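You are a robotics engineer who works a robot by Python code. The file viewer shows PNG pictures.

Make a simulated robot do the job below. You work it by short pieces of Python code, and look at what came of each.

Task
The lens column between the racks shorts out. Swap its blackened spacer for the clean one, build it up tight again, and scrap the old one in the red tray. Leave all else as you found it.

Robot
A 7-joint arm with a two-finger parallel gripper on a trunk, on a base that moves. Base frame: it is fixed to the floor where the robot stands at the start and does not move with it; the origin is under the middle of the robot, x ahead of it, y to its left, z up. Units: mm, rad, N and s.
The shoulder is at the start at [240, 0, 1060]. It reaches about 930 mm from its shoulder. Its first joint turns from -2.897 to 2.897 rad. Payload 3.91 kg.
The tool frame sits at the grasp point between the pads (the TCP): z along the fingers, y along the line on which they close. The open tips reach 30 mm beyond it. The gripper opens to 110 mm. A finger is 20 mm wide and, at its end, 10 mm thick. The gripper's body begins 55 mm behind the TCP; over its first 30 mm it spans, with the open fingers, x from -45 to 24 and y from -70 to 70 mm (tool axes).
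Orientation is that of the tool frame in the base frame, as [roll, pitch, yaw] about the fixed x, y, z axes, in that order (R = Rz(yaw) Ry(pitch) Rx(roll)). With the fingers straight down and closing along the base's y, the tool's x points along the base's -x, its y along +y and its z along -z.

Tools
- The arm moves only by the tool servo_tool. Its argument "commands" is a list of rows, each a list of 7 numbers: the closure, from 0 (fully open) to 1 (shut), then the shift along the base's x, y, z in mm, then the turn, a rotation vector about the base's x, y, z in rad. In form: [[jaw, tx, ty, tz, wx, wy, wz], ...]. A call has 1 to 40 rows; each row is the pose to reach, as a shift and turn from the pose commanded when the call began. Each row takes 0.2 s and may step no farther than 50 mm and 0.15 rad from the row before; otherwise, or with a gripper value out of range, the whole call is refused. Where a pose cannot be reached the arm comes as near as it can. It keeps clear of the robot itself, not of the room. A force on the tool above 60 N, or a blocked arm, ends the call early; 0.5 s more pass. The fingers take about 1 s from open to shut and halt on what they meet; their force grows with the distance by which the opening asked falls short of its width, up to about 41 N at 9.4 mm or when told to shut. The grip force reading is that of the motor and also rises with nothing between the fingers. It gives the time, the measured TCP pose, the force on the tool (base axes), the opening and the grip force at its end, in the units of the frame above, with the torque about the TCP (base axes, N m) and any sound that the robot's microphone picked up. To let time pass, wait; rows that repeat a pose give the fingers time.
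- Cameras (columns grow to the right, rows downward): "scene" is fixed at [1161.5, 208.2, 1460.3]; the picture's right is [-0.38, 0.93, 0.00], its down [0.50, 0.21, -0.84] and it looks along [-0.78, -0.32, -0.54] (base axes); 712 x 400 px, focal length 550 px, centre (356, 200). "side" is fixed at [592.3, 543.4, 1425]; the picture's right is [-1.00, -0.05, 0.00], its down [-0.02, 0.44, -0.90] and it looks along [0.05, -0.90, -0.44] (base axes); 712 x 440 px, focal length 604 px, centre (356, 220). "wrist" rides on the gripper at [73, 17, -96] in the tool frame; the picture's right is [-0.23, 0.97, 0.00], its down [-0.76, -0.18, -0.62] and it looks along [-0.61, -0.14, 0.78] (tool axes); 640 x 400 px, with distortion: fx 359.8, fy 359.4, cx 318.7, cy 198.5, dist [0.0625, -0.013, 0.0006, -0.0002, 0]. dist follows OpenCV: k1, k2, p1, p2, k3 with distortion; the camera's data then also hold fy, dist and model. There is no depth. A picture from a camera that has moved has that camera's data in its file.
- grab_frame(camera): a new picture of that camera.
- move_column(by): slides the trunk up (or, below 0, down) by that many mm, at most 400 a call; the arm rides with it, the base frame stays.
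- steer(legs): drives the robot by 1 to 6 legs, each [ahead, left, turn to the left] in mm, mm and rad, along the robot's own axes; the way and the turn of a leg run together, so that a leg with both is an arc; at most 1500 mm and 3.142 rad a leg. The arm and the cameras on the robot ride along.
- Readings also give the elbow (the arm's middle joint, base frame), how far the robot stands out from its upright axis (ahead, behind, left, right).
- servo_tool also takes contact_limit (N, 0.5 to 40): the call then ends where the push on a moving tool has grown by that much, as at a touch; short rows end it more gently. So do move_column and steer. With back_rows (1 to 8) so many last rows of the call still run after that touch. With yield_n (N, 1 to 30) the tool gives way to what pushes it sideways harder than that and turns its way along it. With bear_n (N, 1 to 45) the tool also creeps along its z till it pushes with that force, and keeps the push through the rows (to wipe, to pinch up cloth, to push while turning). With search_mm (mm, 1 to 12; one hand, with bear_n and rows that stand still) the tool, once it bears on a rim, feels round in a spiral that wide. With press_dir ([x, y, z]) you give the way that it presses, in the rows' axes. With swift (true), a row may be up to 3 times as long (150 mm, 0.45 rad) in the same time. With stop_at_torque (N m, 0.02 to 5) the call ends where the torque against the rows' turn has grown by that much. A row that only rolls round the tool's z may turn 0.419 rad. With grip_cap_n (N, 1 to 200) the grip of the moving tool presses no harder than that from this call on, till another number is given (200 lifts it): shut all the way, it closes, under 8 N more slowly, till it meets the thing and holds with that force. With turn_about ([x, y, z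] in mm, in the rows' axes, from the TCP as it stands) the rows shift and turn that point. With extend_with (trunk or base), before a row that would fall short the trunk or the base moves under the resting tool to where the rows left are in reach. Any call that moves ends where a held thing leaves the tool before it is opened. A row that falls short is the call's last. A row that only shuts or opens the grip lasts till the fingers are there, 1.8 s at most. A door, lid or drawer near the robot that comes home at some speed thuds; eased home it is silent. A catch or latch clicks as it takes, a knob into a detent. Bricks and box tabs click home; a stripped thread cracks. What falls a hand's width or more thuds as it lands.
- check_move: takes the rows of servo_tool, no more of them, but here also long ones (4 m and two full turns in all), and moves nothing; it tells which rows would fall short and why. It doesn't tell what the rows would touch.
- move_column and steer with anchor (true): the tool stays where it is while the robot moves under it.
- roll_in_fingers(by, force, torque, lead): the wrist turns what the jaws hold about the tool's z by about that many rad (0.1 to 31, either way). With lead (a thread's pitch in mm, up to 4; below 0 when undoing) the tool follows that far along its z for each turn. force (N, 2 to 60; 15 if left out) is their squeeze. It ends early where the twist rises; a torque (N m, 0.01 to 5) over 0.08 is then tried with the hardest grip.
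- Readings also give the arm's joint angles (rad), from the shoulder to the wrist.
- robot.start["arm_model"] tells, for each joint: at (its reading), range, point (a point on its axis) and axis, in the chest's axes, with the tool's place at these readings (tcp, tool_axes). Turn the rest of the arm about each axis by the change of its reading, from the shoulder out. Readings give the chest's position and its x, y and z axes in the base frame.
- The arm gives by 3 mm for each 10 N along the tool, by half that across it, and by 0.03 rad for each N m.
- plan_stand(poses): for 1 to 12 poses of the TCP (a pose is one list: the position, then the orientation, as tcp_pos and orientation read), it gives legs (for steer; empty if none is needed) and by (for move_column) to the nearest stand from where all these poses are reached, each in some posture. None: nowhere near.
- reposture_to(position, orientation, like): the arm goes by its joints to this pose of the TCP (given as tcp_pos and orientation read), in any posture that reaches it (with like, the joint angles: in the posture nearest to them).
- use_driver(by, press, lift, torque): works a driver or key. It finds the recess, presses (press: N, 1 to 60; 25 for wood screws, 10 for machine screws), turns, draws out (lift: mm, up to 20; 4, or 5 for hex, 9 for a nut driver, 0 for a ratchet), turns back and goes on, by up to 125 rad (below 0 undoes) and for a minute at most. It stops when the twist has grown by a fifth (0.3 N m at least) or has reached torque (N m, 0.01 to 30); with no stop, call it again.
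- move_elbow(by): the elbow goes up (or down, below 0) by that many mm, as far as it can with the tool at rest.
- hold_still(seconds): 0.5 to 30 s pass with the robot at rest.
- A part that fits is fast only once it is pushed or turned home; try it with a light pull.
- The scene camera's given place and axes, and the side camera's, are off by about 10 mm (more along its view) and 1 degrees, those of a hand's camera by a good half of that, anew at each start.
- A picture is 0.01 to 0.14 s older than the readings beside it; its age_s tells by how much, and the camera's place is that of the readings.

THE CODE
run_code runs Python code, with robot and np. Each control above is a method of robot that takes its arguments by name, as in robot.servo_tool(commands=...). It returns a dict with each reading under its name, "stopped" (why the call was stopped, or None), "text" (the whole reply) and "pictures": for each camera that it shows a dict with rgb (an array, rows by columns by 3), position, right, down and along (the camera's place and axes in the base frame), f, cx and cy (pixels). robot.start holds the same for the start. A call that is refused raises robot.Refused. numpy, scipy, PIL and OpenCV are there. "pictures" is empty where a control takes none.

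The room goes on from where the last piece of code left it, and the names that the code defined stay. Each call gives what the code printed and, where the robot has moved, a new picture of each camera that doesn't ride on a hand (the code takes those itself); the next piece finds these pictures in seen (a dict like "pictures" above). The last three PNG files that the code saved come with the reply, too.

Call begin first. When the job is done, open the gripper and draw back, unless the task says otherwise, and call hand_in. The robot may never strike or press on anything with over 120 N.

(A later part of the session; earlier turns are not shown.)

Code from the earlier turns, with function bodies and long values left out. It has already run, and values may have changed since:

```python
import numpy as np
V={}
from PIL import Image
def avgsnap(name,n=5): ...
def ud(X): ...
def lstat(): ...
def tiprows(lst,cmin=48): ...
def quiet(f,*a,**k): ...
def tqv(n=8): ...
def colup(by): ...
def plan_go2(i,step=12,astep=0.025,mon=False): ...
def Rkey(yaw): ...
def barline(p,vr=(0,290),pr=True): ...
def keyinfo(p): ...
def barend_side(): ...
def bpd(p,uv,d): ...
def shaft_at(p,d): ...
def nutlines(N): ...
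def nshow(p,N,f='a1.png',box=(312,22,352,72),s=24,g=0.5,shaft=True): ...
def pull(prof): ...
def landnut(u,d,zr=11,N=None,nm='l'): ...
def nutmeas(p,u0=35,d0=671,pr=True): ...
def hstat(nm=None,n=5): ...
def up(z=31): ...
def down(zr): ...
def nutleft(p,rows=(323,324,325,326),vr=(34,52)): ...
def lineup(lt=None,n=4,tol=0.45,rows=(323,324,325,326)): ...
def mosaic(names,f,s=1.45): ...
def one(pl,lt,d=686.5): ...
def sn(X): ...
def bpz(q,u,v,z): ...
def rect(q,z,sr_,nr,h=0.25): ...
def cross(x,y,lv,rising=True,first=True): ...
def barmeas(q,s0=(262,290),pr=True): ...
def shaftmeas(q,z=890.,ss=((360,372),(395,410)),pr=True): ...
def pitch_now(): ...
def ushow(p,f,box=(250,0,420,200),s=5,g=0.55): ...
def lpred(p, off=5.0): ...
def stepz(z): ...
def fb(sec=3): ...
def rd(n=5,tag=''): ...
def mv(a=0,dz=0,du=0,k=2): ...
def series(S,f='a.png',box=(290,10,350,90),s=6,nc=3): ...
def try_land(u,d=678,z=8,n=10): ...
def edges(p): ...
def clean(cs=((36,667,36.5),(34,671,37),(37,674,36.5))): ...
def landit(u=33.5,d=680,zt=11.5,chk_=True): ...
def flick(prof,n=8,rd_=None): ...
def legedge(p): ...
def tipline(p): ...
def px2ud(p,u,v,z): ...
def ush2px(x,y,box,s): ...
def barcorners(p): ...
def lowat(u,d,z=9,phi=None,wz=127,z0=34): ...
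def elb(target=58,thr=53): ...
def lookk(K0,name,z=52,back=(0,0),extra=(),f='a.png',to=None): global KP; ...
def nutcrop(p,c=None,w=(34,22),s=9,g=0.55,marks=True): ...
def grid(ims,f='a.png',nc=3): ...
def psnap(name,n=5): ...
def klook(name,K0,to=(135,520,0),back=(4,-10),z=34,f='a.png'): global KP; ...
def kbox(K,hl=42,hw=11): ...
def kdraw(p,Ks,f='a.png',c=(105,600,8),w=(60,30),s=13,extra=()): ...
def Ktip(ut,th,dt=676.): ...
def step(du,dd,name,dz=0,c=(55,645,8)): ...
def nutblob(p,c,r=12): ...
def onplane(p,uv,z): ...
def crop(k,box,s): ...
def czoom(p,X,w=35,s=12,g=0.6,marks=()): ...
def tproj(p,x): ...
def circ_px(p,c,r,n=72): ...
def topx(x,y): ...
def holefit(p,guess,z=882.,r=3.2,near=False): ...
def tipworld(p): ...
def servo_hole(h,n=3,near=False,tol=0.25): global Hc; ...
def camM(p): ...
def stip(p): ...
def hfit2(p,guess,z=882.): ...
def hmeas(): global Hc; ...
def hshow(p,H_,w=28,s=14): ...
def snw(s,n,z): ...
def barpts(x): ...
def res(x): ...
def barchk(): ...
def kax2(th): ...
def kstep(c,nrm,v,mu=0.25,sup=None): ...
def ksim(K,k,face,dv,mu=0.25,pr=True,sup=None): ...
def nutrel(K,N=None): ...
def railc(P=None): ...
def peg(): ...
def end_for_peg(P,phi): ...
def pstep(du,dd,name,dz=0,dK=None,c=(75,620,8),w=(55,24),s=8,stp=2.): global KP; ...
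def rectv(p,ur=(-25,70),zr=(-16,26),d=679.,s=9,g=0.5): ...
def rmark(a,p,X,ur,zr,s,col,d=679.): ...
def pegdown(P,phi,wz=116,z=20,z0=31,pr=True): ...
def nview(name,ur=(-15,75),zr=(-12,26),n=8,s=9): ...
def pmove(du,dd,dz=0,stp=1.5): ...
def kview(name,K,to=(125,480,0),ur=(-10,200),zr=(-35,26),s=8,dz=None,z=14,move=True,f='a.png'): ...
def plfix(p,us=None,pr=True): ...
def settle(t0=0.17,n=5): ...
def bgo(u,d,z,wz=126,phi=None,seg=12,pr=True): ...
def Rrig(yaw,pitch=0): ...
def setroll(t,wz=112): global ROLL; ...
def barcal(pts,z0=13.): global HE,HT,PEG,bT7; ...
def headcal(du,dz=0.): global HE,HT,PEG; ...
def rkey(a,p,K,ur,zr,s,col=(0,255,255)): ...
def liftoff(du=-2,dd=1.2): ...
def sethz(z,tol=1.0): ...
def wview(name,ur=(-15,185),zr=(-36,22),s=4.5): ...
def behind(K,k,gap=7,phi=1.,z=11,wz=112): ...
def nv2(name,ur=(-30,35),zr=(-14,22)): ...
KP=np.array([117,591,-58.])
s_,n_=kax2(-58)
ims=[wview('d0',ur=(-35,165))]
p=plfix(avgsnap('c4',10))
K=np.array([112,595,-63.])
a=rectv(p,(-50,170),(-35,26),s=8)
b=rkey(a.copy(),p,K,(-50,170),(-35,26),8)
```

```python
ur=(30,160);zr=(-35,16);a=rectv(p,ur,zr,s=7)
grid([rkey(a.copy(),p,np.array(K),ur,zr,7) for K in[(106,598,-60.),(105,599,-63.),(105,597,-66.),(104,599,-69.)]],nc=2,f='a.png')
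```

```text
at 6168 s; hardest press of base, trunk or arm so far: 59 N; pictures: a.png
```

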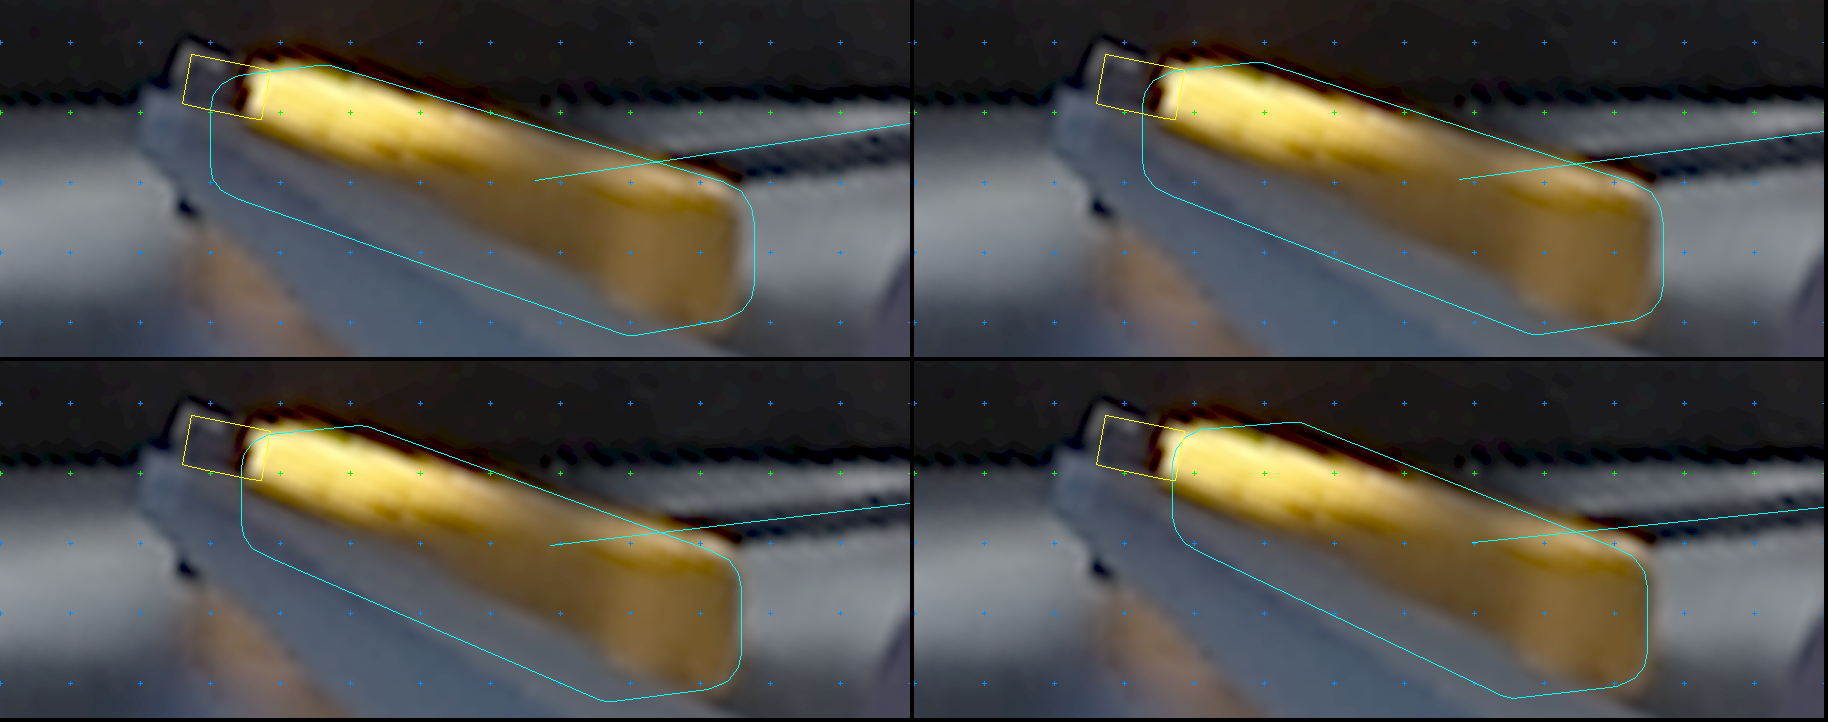

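```python
pmove(5,-3,0,1.5)
KP=np.array([106,598,-61.]);NU=[3,648,9]
p=kview('e1',KP,to=(125,480,0),ur=(-40,180))
lstat()
```

```text
peg [142.  598.8  14.6] [ 0.297 -0.005  0.52 ] clr 48 rail 52
plinth 1.8 from 46 of 49, u -130..194
q [ 0.55  0.93 -2.56  1.24 -1.51 -0.97 -1.73] h 667.5 clr 52 base [ 376. -611.] el [ -11. -301.  429.] wr [  99.3 -149.8  119.7] phi 0.08 pitch -9.50 tip [126.4 479.8  17.1]
at 6189 s; hardest press of base, trunk or arm so far: 59 N; pictures: scene, side, a.png
```

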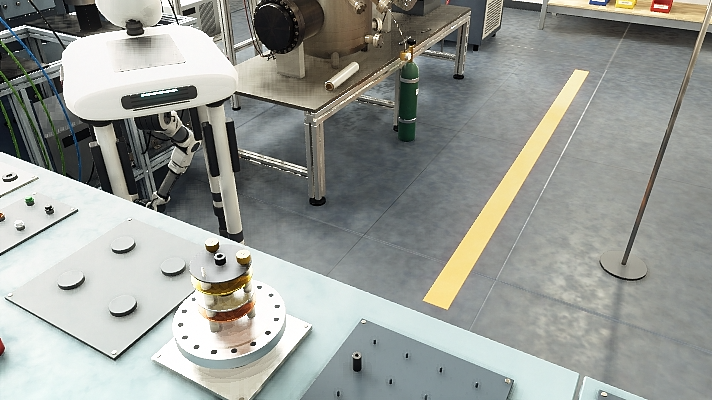

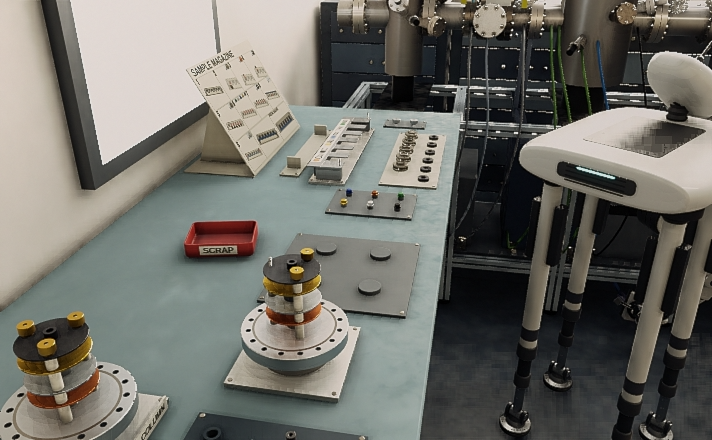

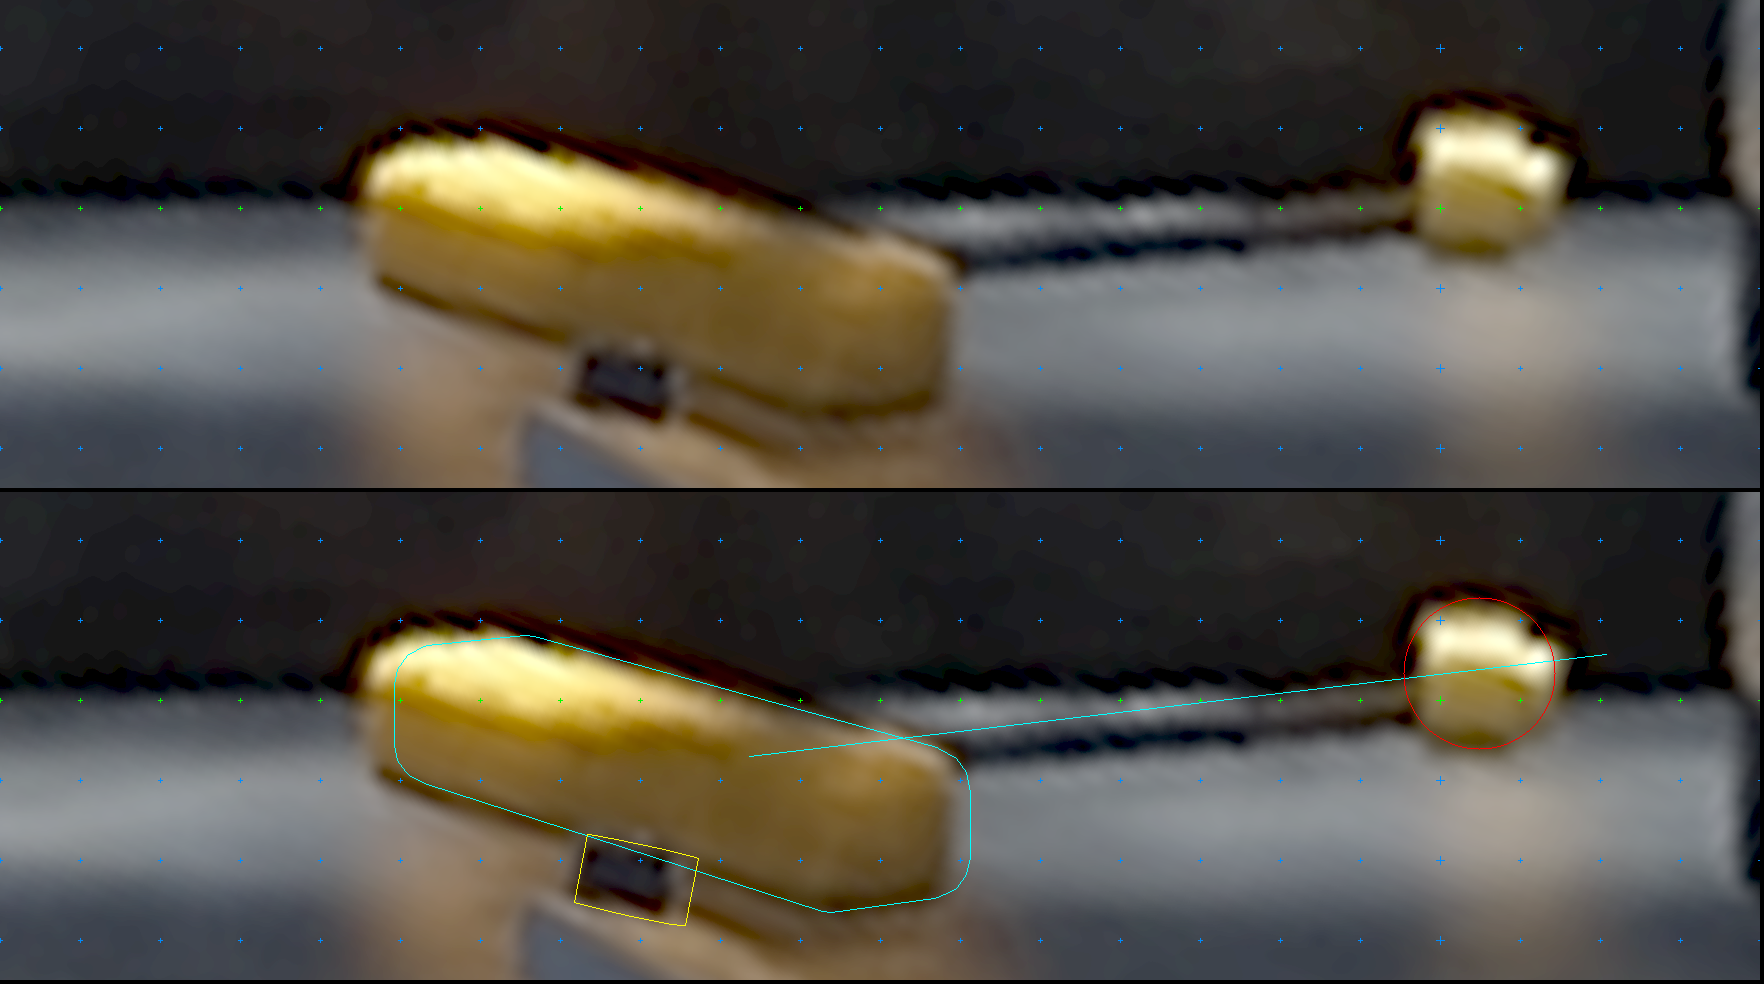

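```python
KP=np.array([108.5,598,-60.5]);s_,n_=kax2(KP[2]);P=KP[:2]-27*n_+18*s_;print(P)
for dv in[(12,-7),(24,-11),(36,-13)]: ksim(KP,-27,1,dv)
pegdown(P,-2,wz=112,z=22);sethz(20.3);lstat()
a=wview('e2',ur=(-35,165),s=8);Image.fromarray(rkey(a,V['e2'],KP,(-35,165),(-36,22),8)).save('a.png')
```

```text
[ 79.53816135 583.36402029]
H [116.5 596. ] th -72.7 tip [-18.1 638. ] k -27.0
H [123.9 595.6] th -83.7 tip [-16.2 611.1] k -27.0
H [131.  596.7] th -94.3 tip [ -9.6 586.1] k -27.3
peg [ 80.5 584.7  24.1] wanted [ 79.5 583.4] end z 22.3 [ 0.26   0.01  -0.231] clr 46 rail 68
end z 19.3 [0.315 0.    0.841] peg [ 79.6 584.8  21.3]
q [ 0.24  0.82 -2.26  0.74 -1.65 -0.85 -1.41] h 669.3 clr 45 base [ 376. -611.] el [  58. -239.  408.] wr [ 74.  -35.2 111.3] phi -1.94 pitch -8.52 tip [ 78.7 596.6  19.4]
at 6213 s; hardest press of base, trunk or arm so far: 59 N; pictures: scene, side, a.png
```

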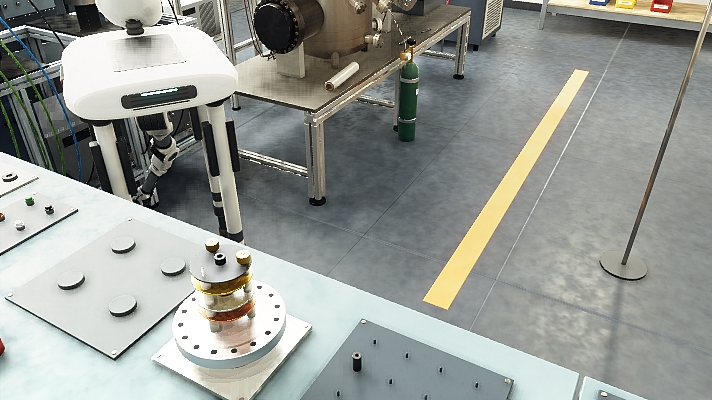

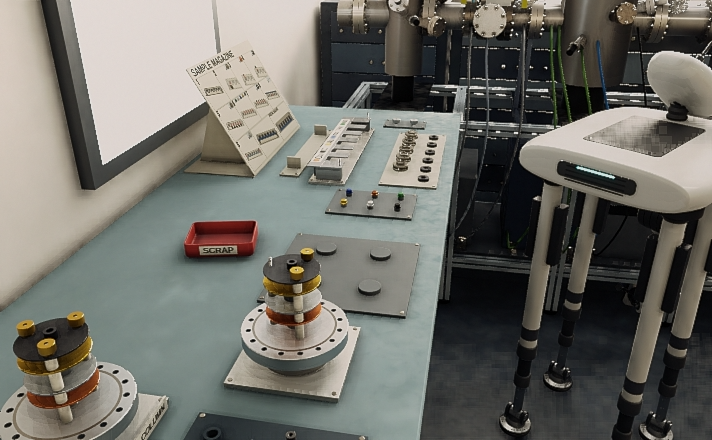

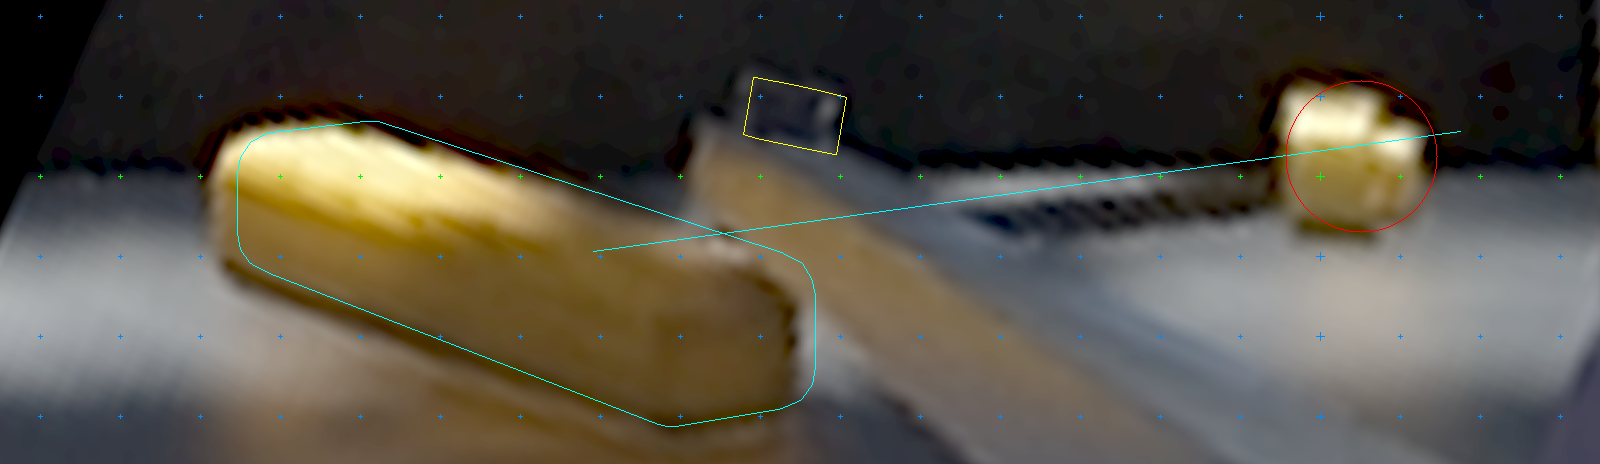

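```python
elb();ims=[]
for i in range(4):
    pmove(4.4,-2.4,0,1.0);ims.append(wview('e3%d'%i,ur=(-35,165)))
grid(ims,nc=2,f='a.png');lstat()
```

```text
peg [ 85.  583.1  21.3] [ 0.301 -0.015  0.27 ] clr 45 rail 68
peg [ 87.9 581.2  22. ] [ 0.267 -0.085  0.226] clr 45 rail 69
peg [ 90.9 577.6  20. ] [ 0.318 -0.095  0.913] clr 45 rail 73
peg [ 96.1 576.1  20.8] [ 0.286 -0.085  0.453] clr 47 rail 74
q [ 0.22  0.87 -2.37  0.82 -1.47 -0.91 -1.5 ] h 669.4 clr 51 base [ 376. -611.] el [  53. -232.  417.] wr [ 91.3 -44.1 110.7] phi -1.96 pitch -8.50 tip [ 95.9 587.8  18.9]
at 6228 s; hardest press of base, trunk or arm so far: 59 N; pictures: scene, side, a.png
```

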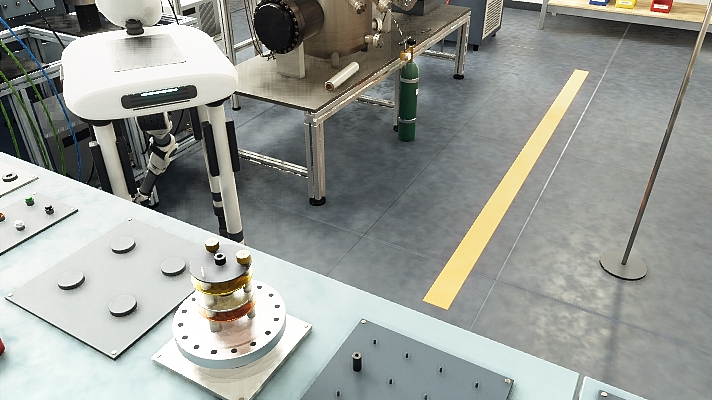

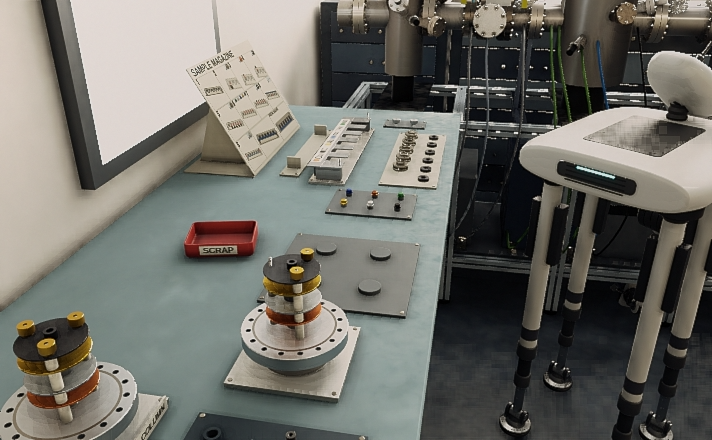

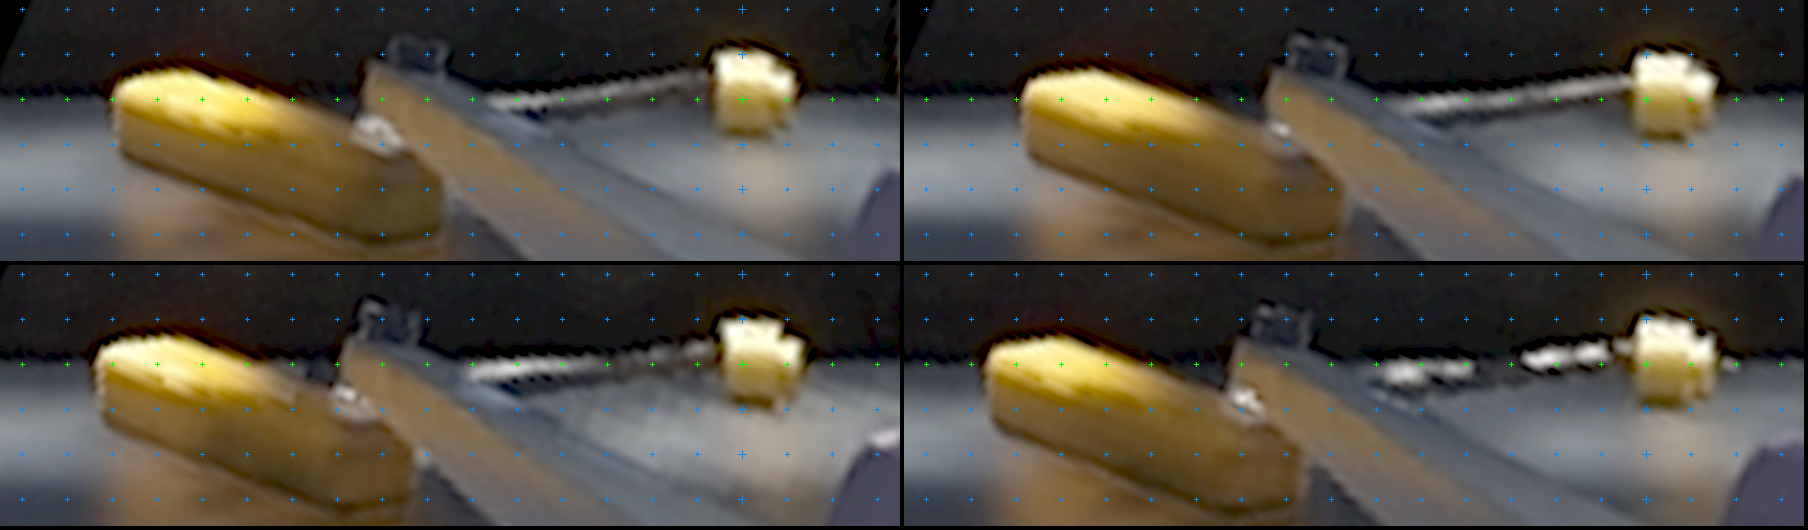

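```python
p=plfix(avgsnap('e4',12));V['e4']=p
K=np.array([119,595,-66.])
a=rectv(p,(-50,170),(-35,26),s=8);b=rkey(a.copy(),p,K,(-50,170),(-35,26),8);grid([a,b],nc=1,f='a.png')
print(ud(p['position']))
```

```text
plinth 1.6 from 20 of 23, u -37..167
[174.30008848  56.94382457 132.        ]
at 6228 s; hardest press of base, trunk or arm so far: 59 N; pictures: a.png
```

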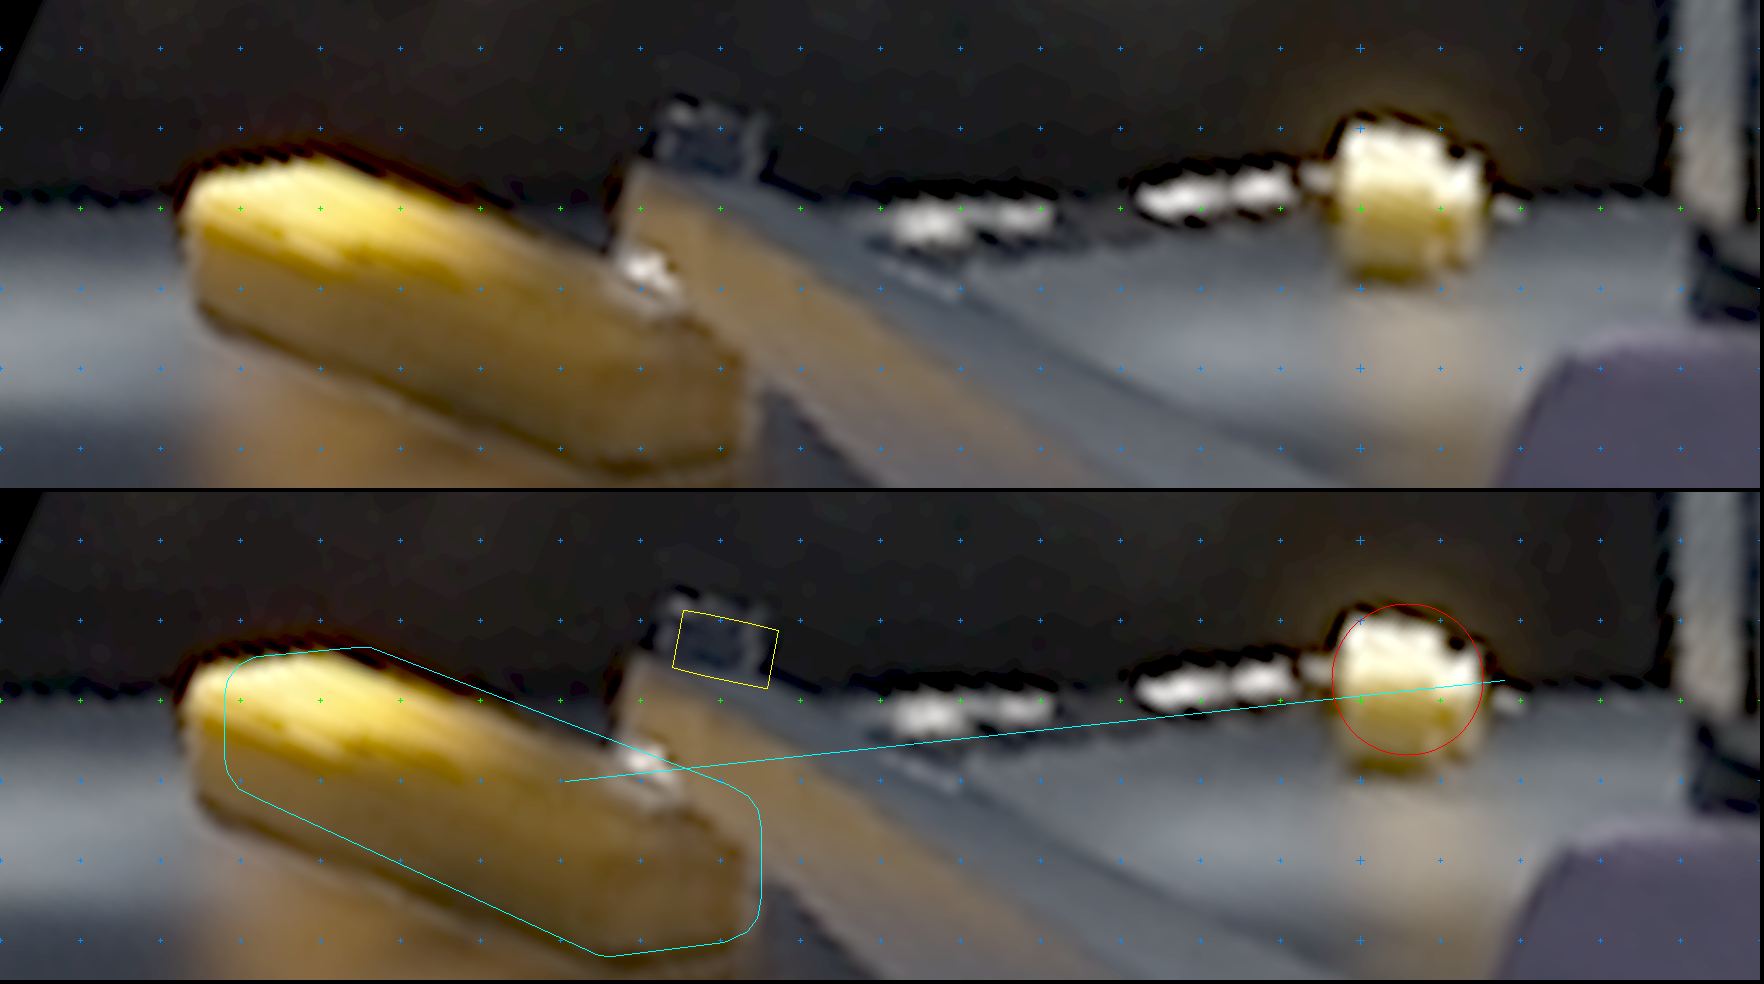

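```python
KP=np.array([123,593,-64.5]);NU=[5,640,9];s_,n_=kax2(KP[2])
print('peg k,s',(peg()[:2]-[0,3]-KP[:2])@n_,(peg()[:2]-[0,3]-KP[:2])@s_)
e=13*s_-3*n_;pmove(e[0],e[1],0,1.5);sethz(19.8,0.8)
ims=[wview('e5',ur=(-35,165))]
e=-24*s_;r=quiet(tiprows,[(e[0],e[1],0)]*4,cmin=41);print(peg().round(1),tqv(2));elb()
ims.append(wview('e6',ur=(-35,165)));robot.hold_still(seconds=2);ims.append(wview('e7',ur=(-35,165)))
grid(ims,nc=2,f='a.png');lstat()
```

```text
peg k,s -29.386615724503052 15.088178893962825
peg [ 85.3 578.3  20.8] [0.296 0.01  0.338] clr 46 rail 72
end z 20.2 [0.318 0.01  0.442] peg [ 83.4 579.3  22.2]
[104.4 570.8  22. ] [ 0.271 -0.095  0.126]
q [ 0.21  0.89 -2.42  0.88 -1.39 -0.95 -1.54] h 669.2 clr 53 base [ 376. -611.] el [  50. -230.  422.] wr [100.5 -49.5 110.4] phi -2.11 pitch -8.38 tip [103.4 582.5  19.9]
at 6243 s; hardest press of base, trunk or arm so far: 59 N; pictures: scene, side, a.png
```

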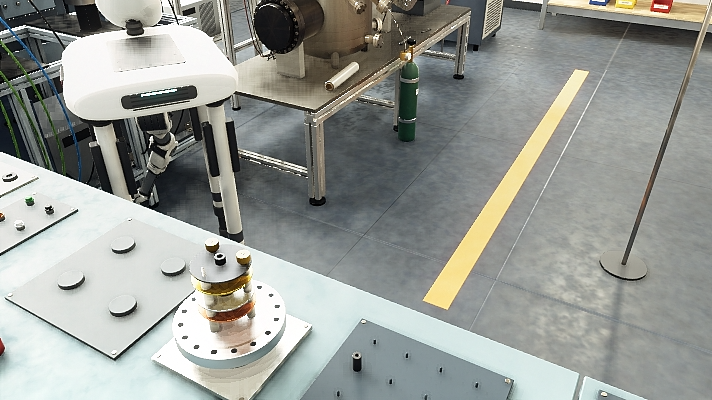

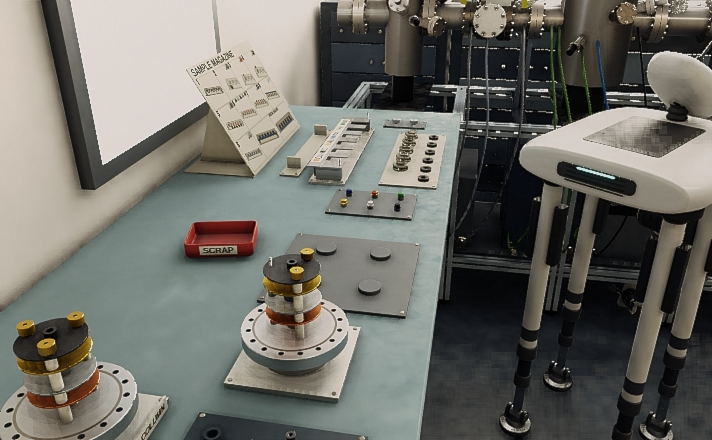

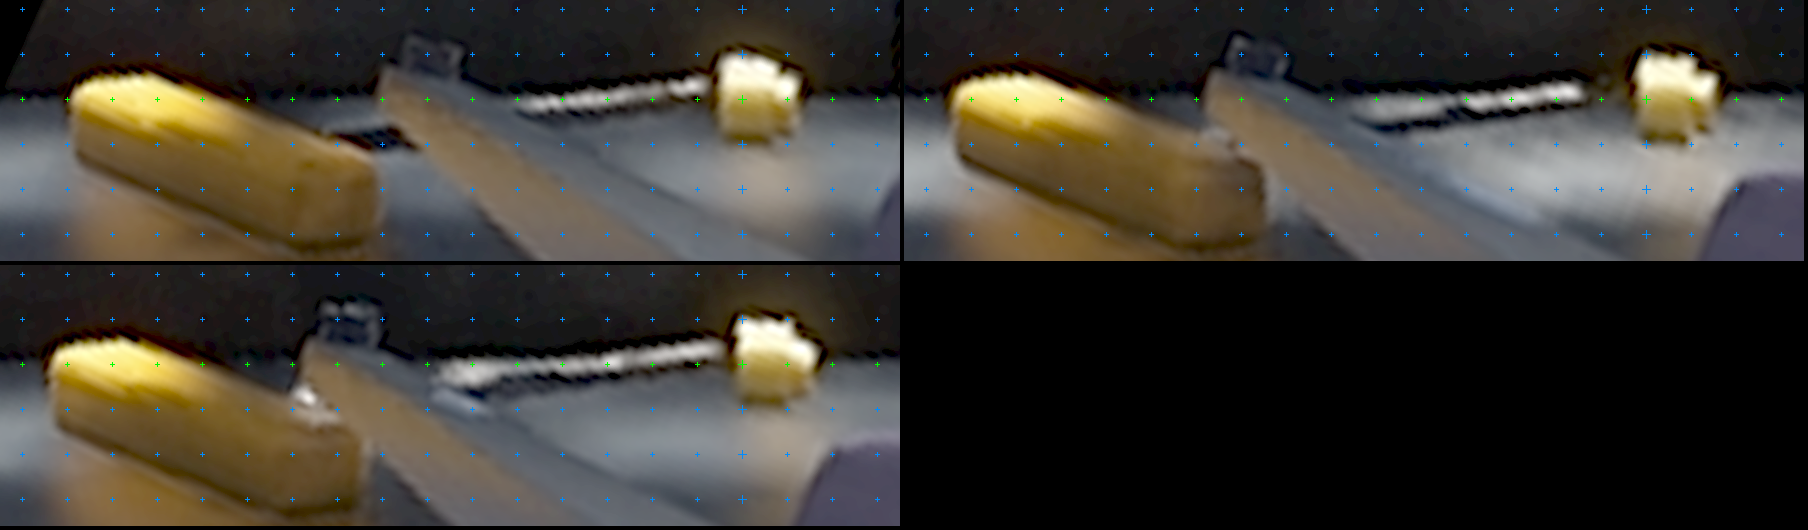

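```python
liftoff(-3,1.4)
KP=np.array([131,590,-66.]);NU=[4,640,9]
p=kview('f1',KP,to=(140,480,0),ur=(-40,180))
lstat();print(ud(p['position']))
```

```text
plinth 2.0 from 36 of 45, u -118..206
q [ 0.54  0.92 -2.56  1.26 -1.48 -0.97 -1.77] h 669.8 clr 52 base [ 376. -611.] el [  -8. -298.  428.] wr [ 115.3 -150.2  121.3] phi -0.04 pitch -9.86 tip [141.  478.8  14.6]
[199.27299812 -51.74680881 140.4       ]
at 6258 s; hardest press of base, trunk or arm so far: 59 N; pictures: scene, side, a.png
```

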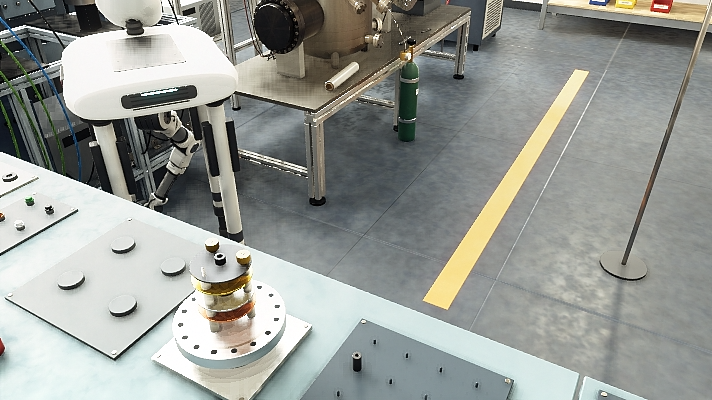

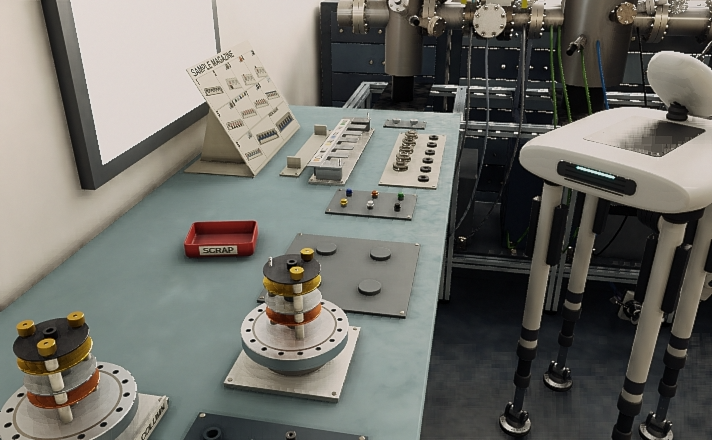

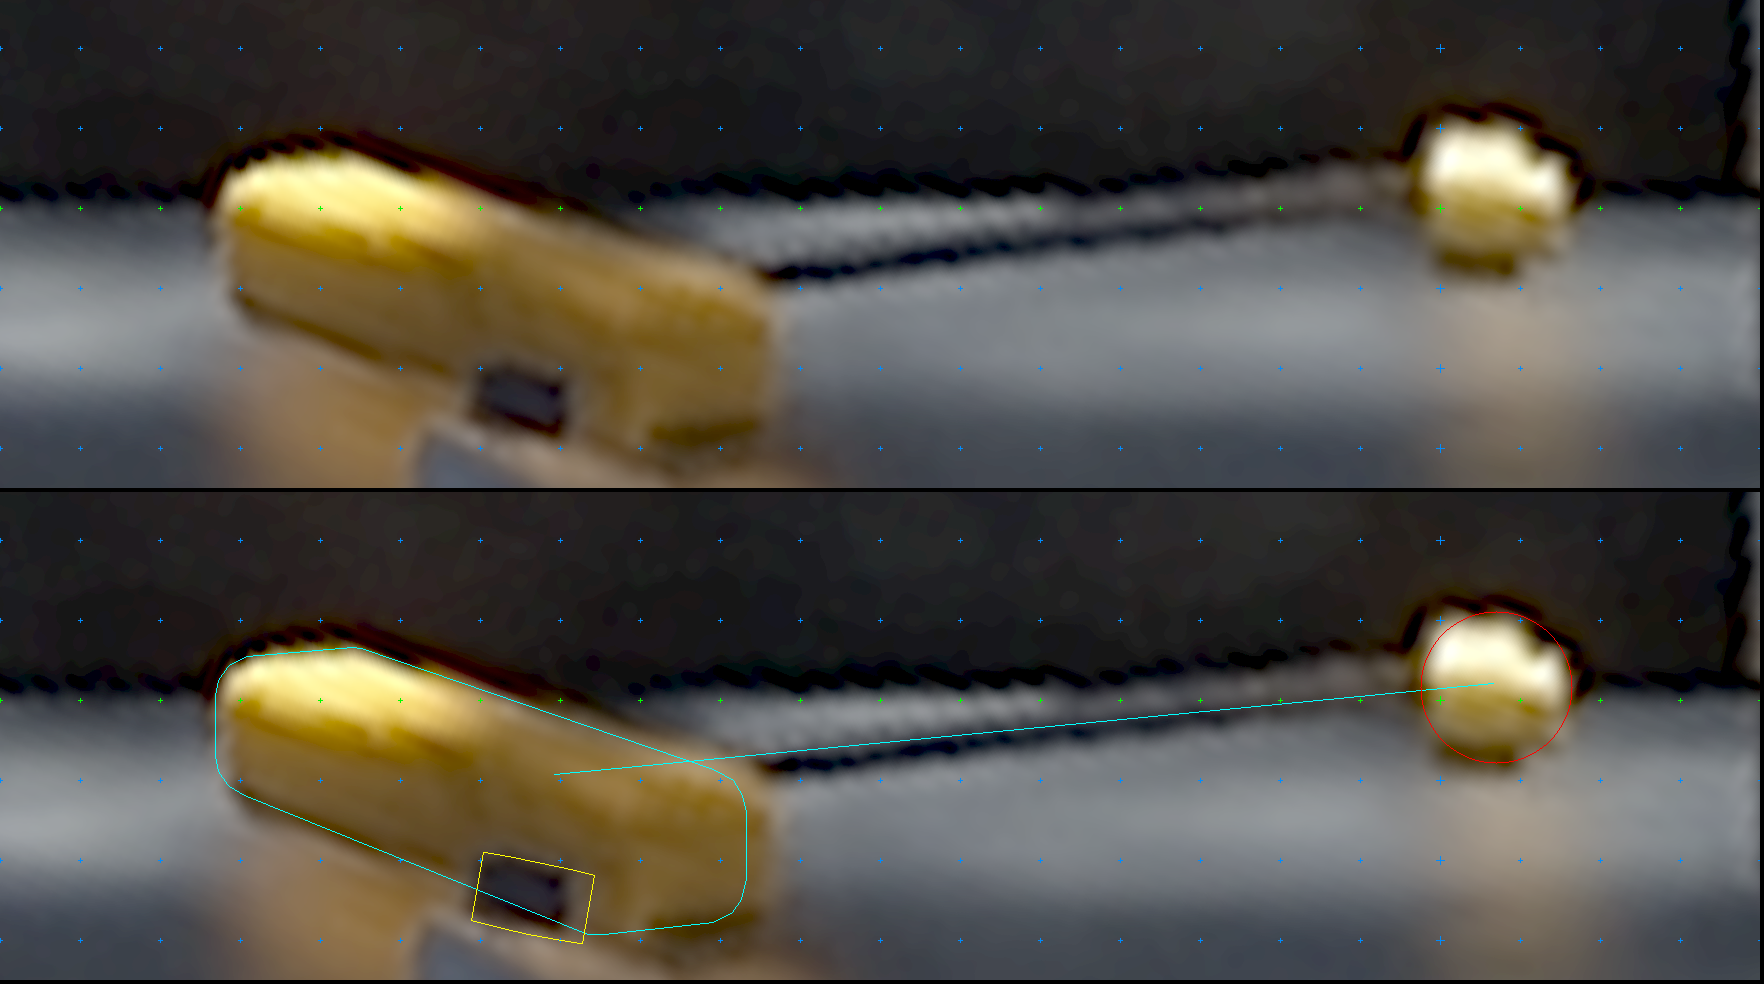

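```python
KP=np.array([129.5,590,-64.]);s_,n_=kax2(KP[2])
behind(KP,-20,gap=5,phi=1.)
ims=[wview('g0',ur=(-35,165))]
for i in range(3):
    pmove(2.7*s_[0],2.7*s_[1],0,1.0);ims.append(wview('g1%d'%i,ur=(-35,165)))
grid(ims,nc=2,f='a.png');lstat()
```

```text
end [144.1 567.4  14.1] wanted [142.1 568.1] [0.257 0.01  0.185] clr 46 rail 89
peg [142.  557.2  14.5] [0.289 0.04  0.325] clr 43 rail 89
peg [140.3 558.7  15.7] [ 0.317 -0.03   0.188] clr 48 rail 86
peg [138.3 560.7  15.2] [0.282 0.035 0.627] clr 51 rail 85
q [ 0.24  0.89 -2.43  0.91 -1.46 -0.93 -1.53] h 666.7 clr 52 base [ 376. -611.] el [  45. -234.  420.] wr [102.5 -57.8 109.3] phi 0.86 pitch -8.97 tip [138.1 572.3  12.4]
at 6286 s; hardest press of base, trunk or arm so far: 59 N; pictures: scene, side, a.png
```

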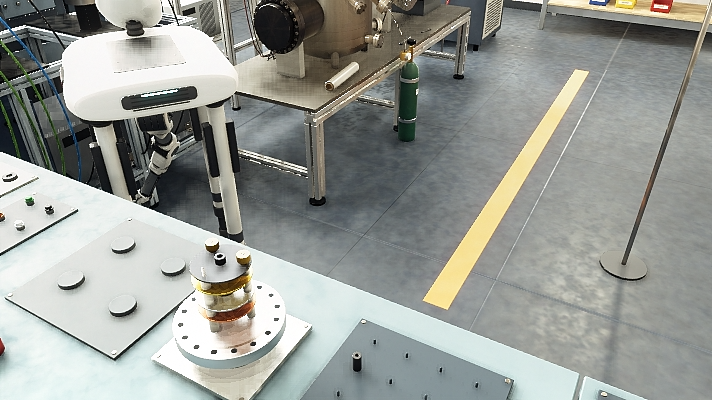

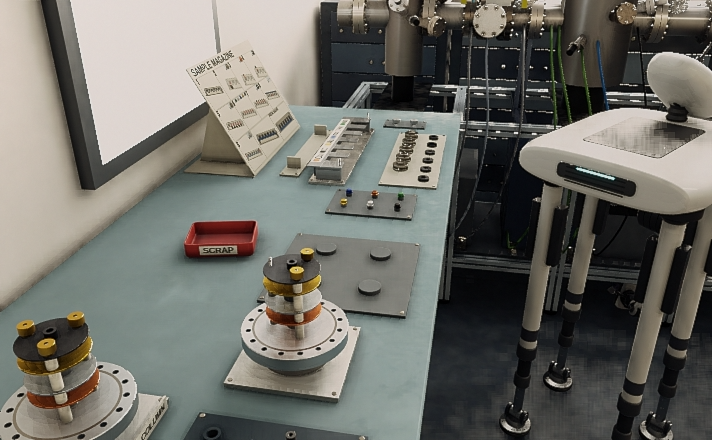

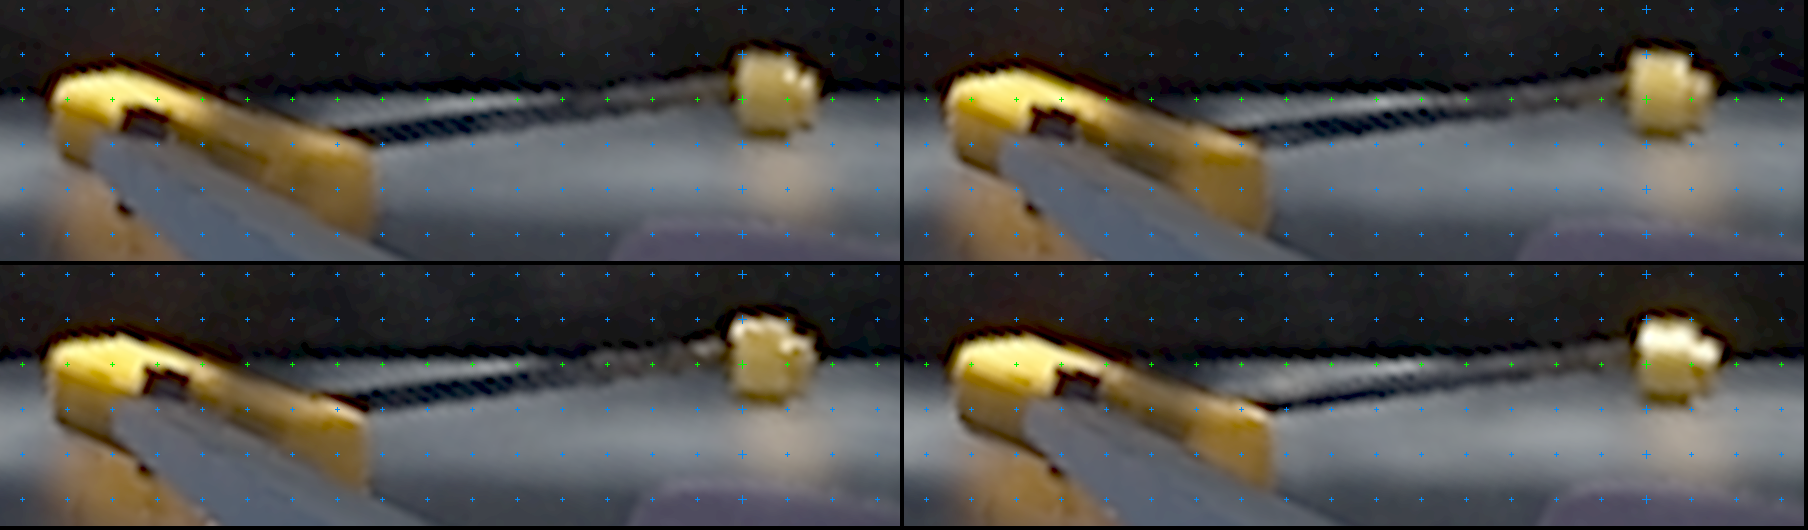

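```python
pmove(3*s_[0],3*s_[1],0,1.0);ims=[wview('g2',ur=(-35,165))]
pmove(-3*s_[0],-3*s_[1],0,1.5)
for i in range(3): pmove(7*n_[0],7*n_[1],0,1.5)
for i in range(3):
    pmove(4*s_[0],4*s_[1],0,1.0);ims.append(wview('g3%d'%i,ur=(-35,165)))
grid(ims,nc=2,f='a.png');lstat()
```

```text
peg [136.1 561.6  15. ] [0.302 0.025 0.21 ] clr 45 rail 84
peg [137.  559.7  16.8] [0.295 0.005 0.207] clr 43 rail 86
peg [140.1 565.2  12.7] [ 0.287 -0.02   0.578] clr 44 rail 82
peg [145.1 571.6  14.1] [0.284 0.    0.557] clr 44 rail 77
peg [147.2 579.1  14.9] [ 0.279 -0.005 -0.227] clr 43 rail 71
peg [144.5 580.4  12.4] [ 0.298  0.08  -0.57 ] clr 46 rail 68
peg [137.7 581.7  13.1] [0.309 0.02  0.379] clr 45 rail 67
peg [135.4 584.2  13.5] [ 0.268  0.08  -0.286] clr 45 rail 65
q [ 0.17  0.93 -2.44  0.88 -1.39 -0.92 -1.5 ] h 657.9 clr 53 base [ 376. -611.] el [  51. -216.  421.] wr [ 99.6 -34.1 111.2] phi 0.56 pitch -9.28 tip [132.  595.6  10.9]
at 6313 s; hardest press of base, trunk or arm so far: 59 N; pictures: scene, side, a.png
```

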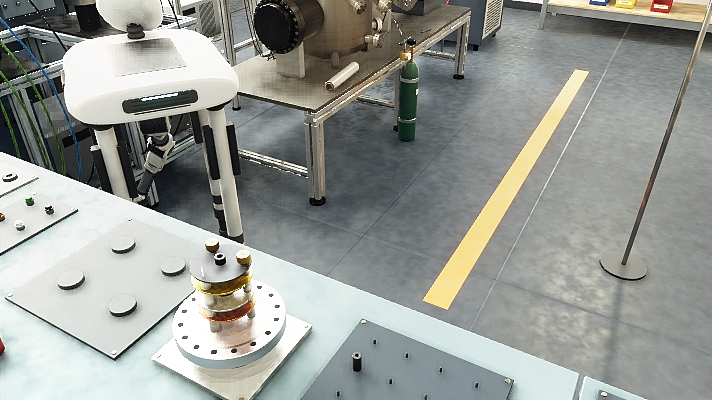

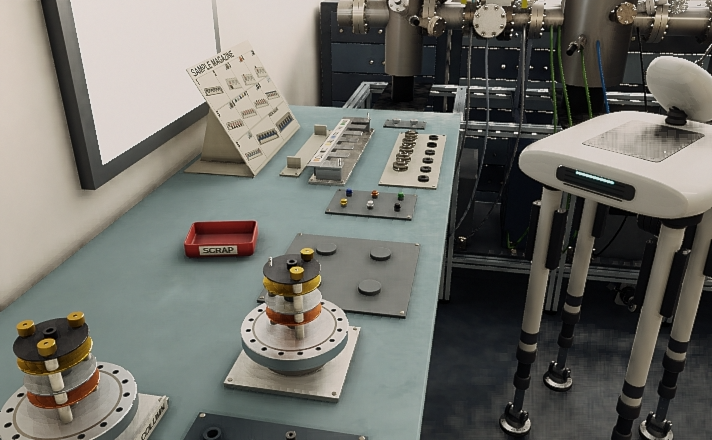

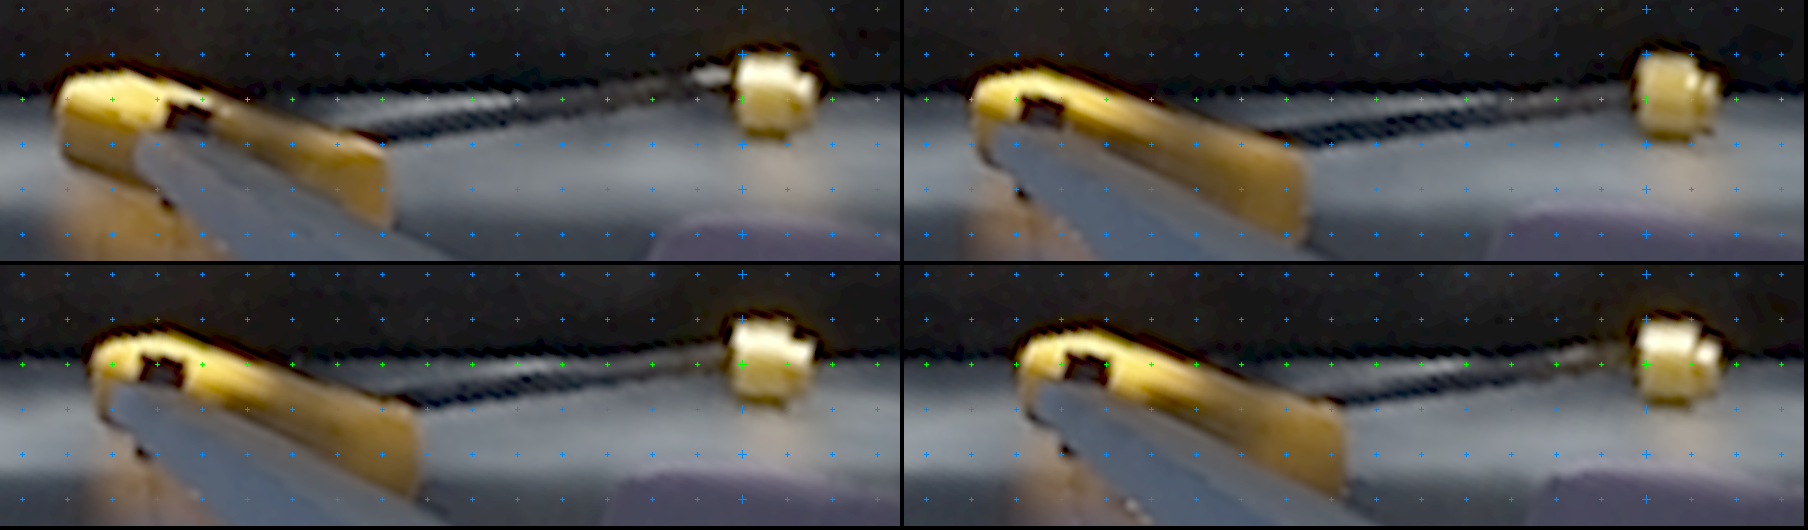

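```python
for i in range(3): pmove(4*s_[0]+0.5*n_[0],4*s_[1]+0.5*n_[1],0,1.0)
pmove(-4*s_[0],-4*s_[1],0,1.5)
KP=np.array([105,602,-63.]);NU=[4,640,9]
p=kview('g4',KP,to=(125,490,0),ur=(-40,180))
lstat();print(ud(p['position']))
```

```text
peg [132.3 585.7  13.9] [ 0.285  0.06  -0.595] clr 46 rail 64
peg [129.6 588.3  14.3] [0.323 0.035 0.018] clr 45 rail 61
peg [126.  590.4  13.9] [ 0.262  0.105 -0.076] clr 46 rail 59
peg [127.7 588.4  11.9] [0.271 0.005 0.143] clr 46 rail 62
plinth 1.2 from 33 of 40, u -124..191
q [ 0.52  0.97 -2.56  1.28 -1.45 -0.97 -1.75] h 657.8 clr 52 base [ 376. -611.] el [ -16. -291.  429.] wr [ 100.7 -141.9  121.3] phi -0.18 pitch -9.88 tip [124.8 487.1  14.4]
[187.34433026 -39.99789893 139.3       ]
at 6341 s; hardest press of base, trunk or arm so far: 59 N; pictures: scene, side, a.png
```

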